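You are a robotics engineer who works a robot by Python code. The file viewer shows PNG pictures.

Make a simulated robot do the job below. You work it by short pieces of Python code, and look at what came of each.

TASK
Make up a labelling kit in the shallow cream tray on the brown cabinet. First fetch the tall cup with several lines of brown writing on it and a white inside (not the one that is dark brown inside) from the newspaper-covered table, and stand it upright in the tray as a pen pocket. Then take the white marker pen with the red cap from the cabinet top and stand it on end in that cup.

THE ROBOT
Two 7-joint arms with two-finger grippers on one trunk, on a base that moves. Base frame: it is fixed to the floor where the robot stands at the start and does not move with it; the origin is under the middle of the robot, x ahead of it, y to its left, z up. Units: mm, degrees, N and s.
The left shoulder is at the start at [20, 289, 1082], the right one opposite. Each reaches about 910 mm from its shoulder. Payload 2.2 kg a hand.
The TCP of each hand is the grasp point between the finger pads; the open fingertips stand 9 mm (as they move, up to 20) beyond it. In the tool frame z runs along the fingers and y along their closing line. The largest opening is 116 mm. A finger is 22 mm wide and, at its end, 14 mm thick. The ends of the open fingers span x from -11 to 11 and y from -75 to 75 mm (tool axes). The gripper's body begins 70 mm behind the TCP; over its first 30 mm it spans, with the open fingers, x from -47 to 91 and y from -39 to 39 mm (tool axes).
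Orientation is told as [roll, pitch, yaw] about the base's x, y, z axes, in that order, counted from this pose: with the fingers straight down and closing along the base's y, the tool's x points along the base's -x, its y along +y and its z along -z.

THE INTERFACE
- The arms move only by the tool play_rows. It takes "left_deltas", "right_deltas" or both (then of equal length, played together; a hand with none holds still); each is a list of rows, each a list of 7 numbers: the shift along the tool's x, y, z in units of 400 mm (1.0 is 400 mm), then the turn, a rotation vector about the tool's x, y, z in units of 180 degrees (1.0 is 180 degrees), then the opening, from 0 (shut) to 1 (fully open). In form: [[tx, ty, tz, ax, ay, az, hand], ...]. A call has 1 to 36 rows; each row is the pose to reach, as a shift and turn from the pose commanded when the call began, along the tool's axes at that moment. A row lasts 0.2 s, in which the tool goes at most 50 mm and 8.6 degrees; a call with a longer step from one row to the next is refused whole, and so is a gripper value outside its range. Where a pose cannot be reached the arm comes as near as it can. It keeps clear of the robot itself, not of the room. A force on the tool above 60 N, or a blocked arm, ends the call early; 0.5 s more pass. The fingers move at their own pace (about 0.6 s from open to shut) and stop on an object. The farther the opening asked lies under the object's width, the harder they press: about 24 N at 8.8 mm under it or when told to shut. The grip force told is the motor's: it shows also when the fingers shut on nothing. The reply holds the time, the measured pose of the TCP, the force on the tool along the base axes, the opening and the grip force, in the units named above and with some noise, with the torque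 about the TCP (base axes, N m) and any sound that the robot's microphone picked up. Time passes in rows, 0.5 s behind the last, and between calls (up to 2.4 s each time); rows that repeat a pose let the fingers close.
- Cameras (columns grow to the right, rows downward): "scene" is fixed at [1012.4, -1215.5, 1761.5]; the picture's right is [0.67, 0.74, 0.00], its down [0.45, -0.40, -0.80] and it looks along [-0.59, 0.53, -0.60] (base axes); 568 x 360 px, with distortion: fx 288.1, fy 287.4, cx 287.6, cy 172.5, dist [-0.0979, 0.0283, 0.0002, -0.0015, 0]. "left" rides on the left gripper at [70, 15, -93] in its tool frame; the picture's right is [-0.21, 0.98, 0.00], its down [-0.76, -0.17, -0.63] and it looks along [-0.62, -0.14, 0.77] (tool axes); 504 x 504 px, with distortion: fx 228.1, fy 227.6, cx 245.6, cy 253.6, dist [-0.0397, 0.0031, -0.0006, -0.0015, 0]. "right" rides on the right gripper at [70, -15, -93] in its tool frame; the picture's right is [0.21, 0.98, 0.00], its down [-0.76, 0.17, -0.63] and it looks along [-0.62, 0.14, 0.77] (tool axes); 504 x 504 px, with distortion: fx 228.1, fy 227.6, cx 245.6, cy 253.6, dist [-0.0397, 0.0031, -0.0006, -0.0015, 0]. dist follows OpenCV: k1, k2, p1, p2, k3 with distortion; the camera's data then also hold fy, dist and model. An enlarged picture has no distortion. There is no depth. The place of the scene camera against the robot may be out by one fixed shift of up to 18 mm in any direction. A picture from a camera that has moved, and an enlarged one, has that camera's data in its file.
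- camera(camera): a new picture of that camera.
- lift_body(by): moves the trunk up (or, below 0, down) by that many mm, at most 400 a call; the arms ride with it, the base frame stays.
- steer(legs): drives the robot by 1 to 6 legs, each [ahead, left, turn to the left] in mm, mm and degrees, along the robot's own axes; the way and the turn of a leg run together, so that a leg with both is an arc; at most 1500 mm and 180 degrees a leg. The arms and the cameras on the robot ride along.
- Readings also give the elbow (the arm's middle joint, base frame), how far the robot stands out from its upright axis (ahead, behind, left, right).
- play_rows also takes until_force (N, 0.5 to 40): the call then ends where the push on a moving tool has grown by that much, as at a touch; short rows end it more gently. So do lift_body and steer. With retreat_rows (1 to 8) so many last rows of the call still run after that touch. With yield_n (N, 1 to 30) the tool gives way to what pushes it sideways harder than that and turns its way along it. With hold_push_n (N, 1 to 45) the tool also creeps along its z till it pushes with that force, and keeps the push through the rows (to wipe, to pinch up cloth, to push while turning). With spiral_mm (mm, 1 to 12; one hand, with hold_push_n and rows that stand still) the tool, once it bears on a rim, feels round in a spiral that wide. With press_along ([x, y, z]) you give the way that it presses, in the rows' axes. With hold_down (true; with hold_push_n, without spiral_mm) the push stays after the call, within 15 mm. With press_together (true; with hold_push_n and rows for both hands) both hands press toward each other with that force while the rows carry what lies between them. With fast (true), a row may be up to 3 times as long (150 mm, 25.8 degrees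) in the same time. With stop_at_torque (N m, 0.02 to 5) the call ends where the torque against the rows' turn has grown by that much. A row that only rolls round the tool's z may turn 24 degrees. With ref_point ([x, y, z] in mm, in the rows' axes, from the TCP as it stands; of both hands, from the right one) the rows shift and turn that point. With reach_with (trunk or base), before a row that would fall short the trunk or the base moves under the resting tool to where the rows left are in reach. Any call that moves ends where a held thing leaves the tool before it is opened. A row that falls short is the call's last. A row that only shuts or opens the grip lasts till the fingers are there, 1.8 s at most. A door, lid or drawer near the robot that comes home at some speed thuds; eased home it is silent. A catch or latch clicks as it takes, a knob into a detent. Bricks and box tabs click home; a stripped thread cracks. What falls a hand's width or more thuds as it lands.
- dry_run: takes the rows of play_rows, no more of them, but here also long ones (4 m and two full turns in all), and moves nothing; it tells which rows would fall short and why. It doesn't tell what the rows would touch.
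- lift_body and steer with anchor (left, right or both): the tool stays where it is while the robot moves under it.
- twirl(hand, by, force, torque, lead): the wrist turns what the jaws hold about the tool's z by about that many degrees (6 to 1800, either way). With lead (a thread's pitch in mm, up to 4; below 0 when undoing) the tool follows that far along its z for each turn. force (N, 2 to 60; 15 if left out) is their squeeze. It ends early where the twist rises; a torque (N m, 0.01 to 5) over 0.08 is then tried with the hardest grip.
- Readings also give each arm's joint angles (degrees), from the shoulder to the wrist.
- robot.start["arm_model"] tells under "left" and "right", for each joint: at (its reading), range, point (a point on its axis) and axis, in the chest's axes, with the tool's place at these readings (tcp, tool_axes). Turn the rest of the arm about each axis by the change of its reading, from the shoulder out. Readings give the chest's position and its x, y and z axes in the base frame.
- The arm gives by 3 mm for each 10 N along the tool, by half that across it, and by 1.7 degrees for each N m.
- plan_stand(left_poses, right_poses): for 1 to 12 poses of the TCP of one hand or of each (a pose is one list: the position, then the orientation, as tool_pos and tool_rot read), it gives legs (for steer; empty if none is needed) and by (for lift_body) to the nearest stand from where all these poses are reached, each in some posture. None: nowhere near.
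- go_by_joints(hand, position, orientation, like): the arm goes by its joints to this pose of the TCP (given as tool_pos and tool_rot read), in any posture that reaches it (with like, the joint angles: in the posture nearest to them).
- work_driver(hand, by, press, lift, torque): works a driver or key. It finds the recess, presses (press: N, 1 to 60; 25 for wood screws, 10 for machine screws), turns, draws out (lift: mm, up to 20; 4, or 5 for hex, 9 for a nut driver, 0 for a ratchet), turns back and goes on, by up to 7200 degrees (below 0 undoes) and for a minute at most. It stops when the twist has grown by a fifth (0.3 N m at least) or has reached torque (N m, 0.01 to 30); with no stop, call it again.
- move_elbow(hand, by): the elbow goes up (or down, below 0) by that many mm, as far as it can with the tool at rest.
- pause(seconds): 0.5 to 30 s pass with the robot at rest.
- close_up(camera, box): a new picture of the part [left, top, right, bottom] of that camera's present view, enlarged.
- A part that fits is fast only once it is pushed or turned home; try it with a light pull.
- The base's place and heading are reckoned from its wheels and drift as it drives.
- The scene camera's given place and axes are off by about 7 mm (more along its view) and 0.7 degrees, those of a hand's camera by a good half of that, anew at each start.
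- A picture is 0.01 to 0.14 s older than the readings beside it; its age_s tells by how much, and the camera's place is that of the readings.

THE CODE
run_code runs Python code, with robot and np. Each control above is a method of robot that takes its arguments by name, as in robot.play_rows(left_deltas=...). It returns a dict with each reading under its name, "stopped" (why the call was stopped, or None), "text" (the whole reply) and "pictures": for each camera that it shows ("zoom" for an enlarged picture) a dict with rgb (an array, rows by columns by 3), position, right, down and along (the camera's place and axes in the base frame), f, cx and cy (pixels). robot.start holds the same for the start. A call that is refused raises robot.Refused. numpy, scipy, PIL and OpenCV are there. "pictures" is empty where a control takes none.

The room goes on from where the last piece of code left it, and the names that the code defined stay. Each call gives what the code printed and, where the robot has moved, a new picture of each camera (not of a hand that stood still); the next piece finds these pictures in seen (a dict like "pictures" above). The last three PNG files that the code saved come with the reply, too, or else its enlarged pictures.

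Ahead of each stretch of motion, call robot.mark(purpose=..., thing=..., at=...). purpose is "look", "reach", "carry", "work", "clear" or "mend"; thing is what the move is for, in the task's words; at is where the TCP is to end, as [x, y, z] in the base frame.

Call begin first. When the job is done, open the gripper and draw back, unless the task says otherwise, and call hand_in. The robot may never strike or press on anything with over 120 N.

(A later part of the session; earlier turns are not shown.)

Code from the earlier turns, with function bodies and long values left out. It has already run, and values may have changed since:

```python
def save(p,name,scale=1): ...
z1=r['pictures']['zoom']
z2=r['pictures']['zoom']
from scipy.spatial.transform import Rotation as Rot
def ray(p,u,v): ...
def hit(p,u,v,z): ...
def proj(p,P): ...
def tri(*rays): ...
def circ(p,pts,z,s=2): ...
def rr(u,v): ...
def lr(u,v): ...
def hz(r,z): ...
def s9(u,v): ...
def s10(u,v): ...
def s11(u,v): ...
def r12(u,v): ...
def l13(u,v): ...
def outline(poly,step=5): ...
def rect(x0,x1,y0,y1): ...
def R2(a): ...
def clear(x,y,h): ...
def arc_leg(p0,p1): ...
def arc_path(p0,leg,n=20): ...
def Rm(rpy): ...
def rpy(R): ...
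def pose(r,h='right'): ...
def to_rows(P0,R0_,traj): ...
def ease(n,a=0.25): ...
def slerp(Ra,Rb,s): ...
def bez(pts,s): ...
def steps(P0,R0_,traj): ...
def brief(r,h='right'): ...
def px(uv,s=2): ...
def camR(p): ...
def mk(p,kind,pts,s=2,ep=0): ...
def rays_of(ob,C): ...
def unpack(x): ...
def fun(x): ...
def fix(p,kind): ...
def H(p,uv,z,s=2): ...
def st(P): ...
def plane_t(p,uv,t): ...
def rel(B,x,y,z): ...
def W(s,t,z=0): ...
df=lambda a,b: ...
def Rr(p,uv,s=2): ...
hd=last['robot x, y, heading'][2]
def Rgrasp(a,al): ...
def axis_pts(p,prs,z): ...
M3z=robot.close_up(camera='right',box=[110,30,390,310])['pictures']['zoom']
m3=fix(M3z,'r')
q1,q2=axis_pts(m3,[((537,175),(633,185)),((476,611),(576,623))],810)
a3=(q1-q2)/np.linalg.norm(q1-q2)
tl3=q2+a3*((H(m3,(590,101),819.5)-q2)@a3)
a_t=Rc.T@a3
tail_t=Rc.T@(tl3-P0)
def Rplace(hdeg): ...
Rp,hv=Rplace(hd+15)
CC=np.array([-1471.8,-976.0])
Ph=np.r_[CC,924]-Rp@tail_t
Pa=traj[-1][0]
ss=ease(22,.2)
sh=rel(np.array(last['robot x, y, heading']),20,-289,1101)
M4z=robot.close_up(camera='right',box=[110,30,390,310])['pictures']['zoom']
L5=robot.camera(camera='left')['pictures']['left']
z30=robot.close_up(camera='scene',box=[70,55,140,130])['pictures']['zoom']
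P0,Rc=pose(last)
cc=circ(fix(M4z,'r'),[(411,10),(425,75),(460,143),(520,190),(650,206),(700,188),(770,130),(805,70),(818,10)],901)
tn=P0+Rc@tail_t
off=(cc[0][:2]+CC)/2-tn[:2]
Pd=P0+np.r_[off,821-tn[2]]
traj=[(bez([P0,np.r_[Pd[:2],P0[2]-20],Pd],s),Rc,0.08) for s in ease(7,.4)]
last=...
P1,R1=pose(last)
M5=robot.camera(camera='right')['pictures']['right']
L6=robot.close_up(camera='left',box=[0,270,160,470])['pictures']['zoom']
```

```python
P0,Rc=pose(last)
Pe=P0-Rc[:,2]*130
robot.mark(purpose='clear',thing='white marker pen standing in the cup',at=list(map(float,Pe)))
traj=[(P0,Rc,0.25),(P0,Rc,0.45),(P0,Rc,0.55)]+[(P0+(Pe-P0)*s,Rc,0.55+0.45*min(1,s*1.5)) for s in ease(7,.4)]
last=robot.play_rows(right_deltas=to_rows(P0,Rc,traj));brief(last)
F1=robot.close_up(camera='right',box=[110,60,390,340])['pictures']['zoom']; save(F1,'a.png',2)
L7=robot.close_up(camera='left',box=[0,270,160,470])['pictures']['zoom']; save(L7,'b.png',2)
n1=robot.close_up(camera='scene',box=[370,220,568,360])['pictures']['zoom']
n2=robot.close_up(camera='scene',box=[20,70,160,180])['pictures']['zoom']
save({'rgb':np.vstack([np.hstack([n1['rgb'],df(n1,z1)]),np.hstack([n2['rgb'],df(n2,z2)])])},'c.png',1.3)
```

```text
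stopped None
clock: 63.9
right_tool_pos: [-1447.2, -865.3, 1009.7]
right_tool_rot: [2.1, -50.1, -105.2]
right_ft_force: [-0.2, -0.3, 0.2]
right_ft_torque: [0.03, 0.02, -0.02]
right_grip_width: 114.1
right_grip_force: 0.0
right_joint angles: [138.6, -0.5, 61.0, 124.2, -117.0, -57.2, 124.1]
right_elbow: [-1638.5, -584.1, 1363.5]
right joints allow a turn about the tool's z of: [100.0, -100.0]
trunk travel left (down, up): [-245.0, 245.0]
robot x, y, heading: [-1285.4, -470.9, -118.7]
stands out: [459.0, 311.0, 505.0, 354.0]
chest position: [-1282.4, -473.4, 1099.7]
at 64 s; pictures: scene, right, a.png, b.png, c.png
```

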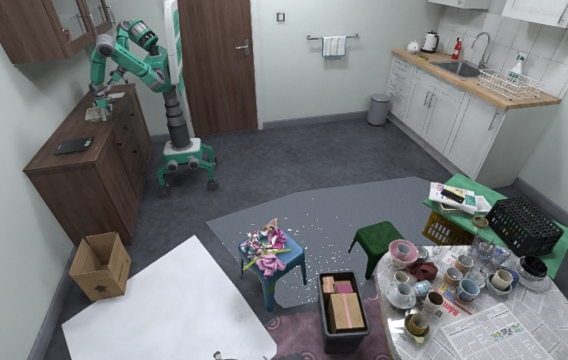

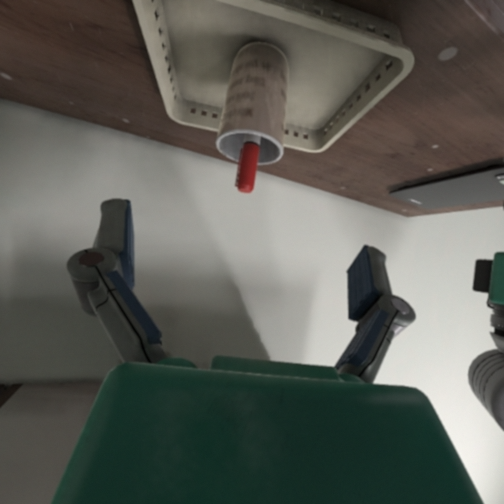

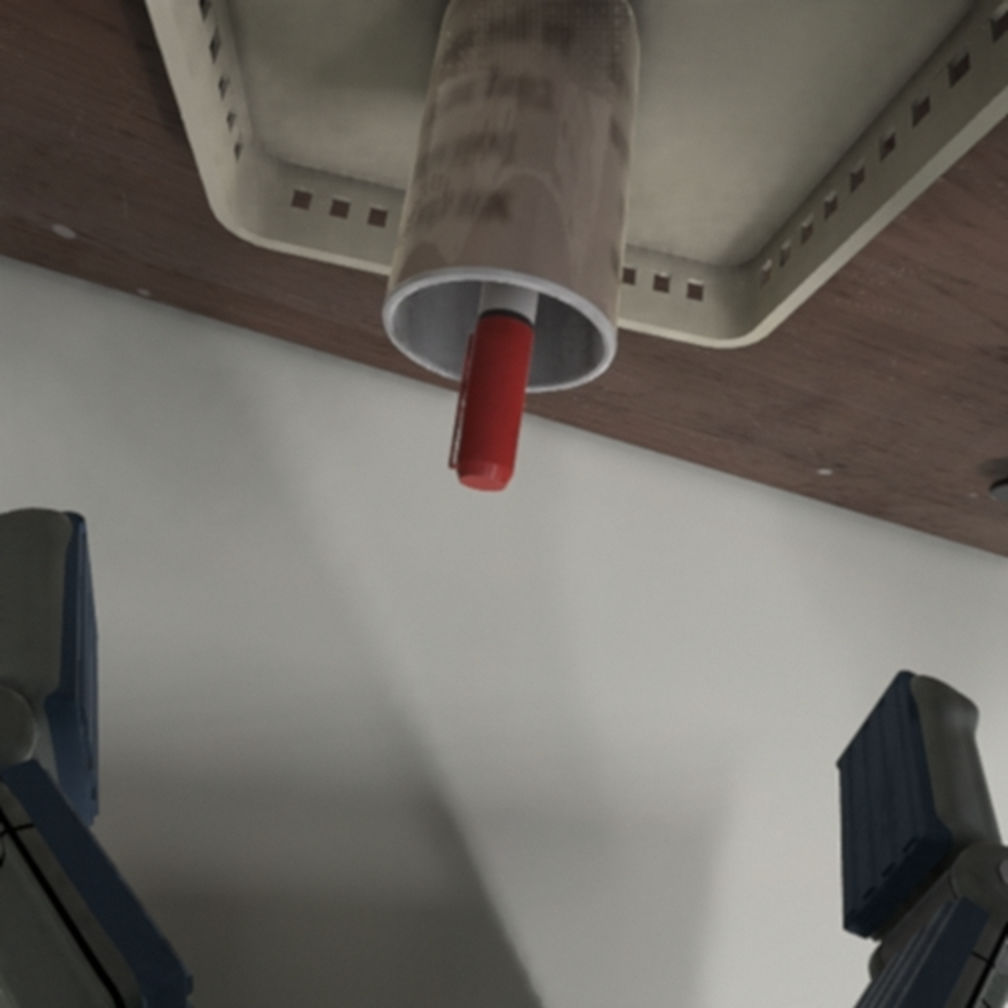

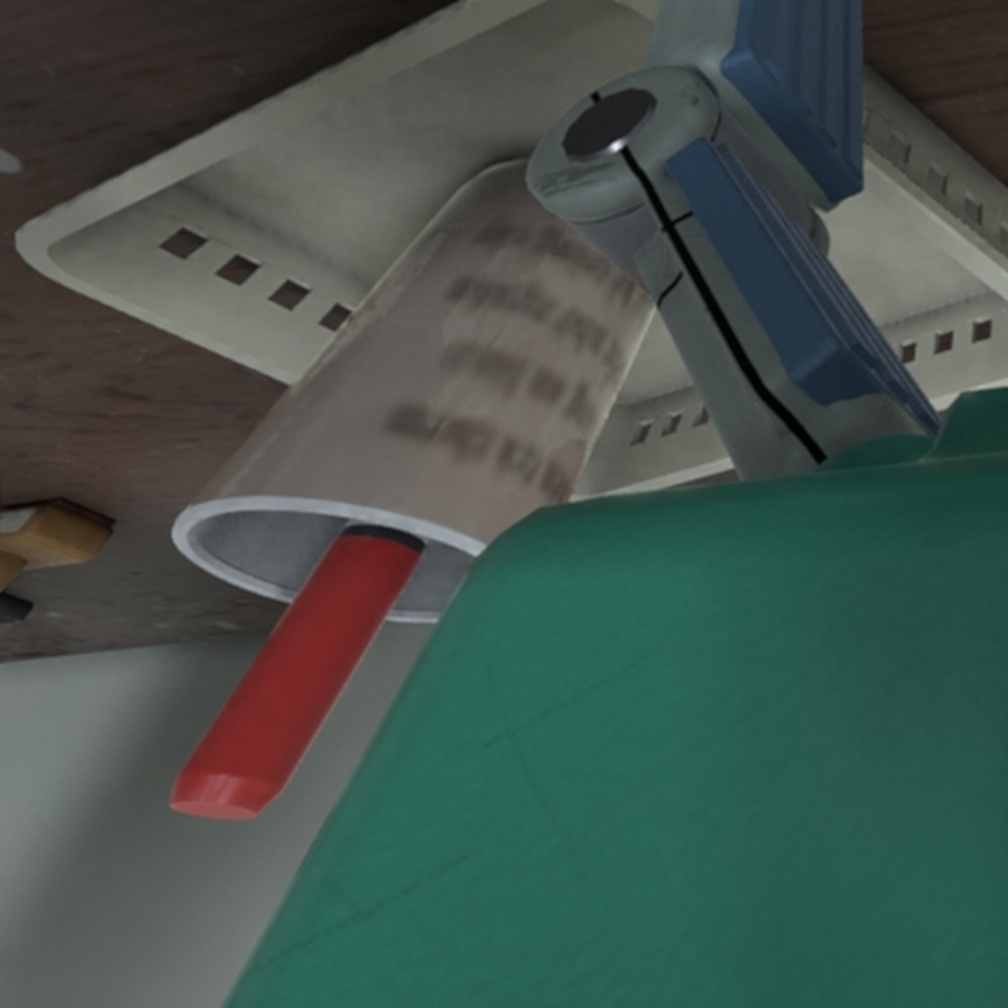

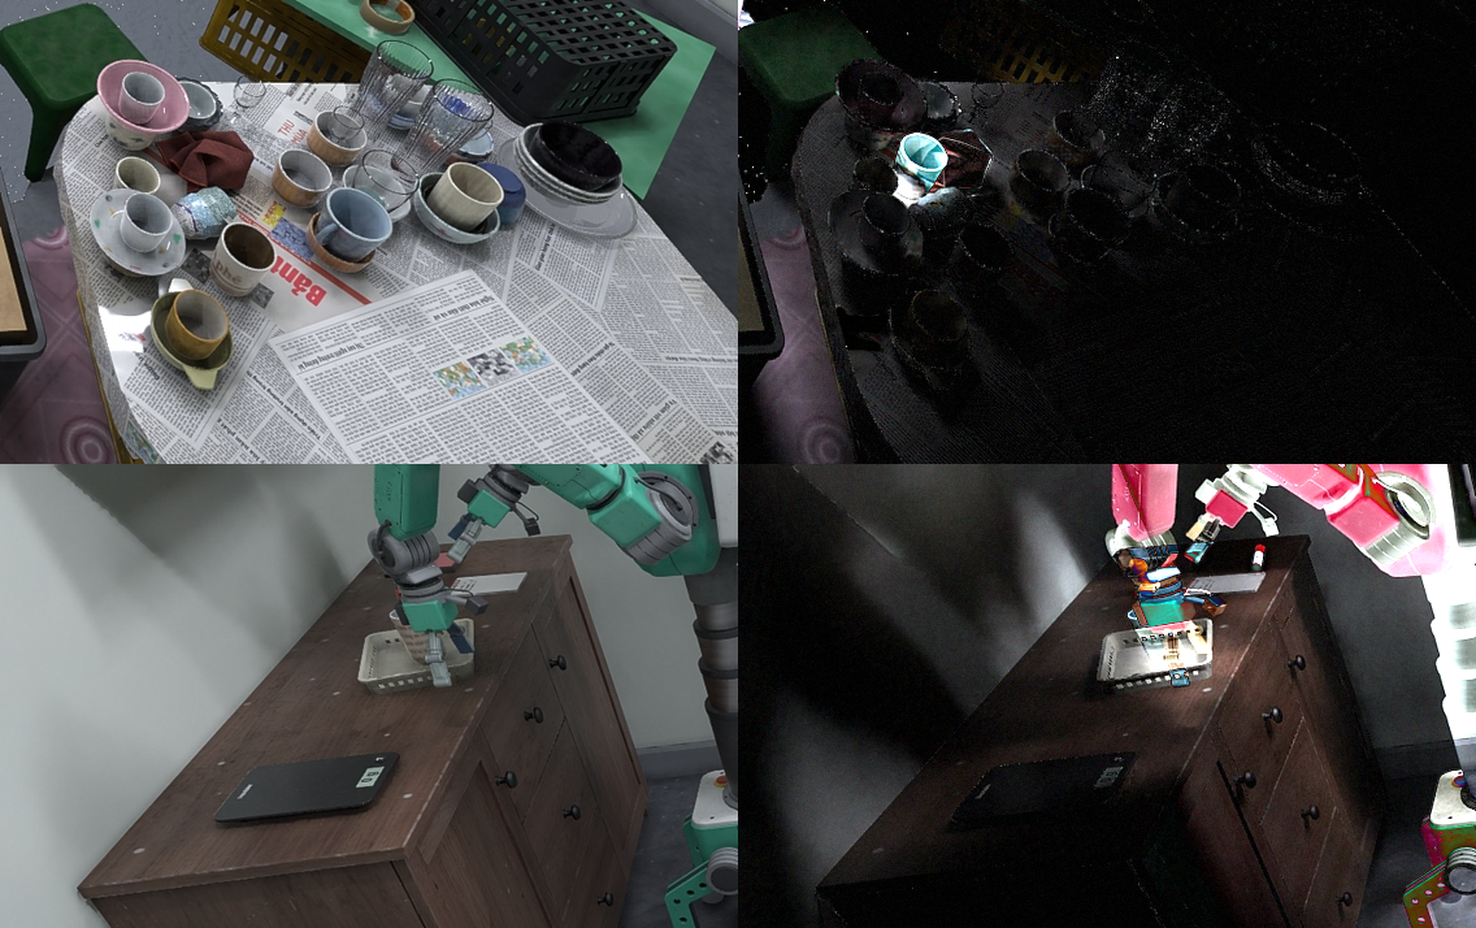

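Request:
hand_in()

```text
Handed in.
```

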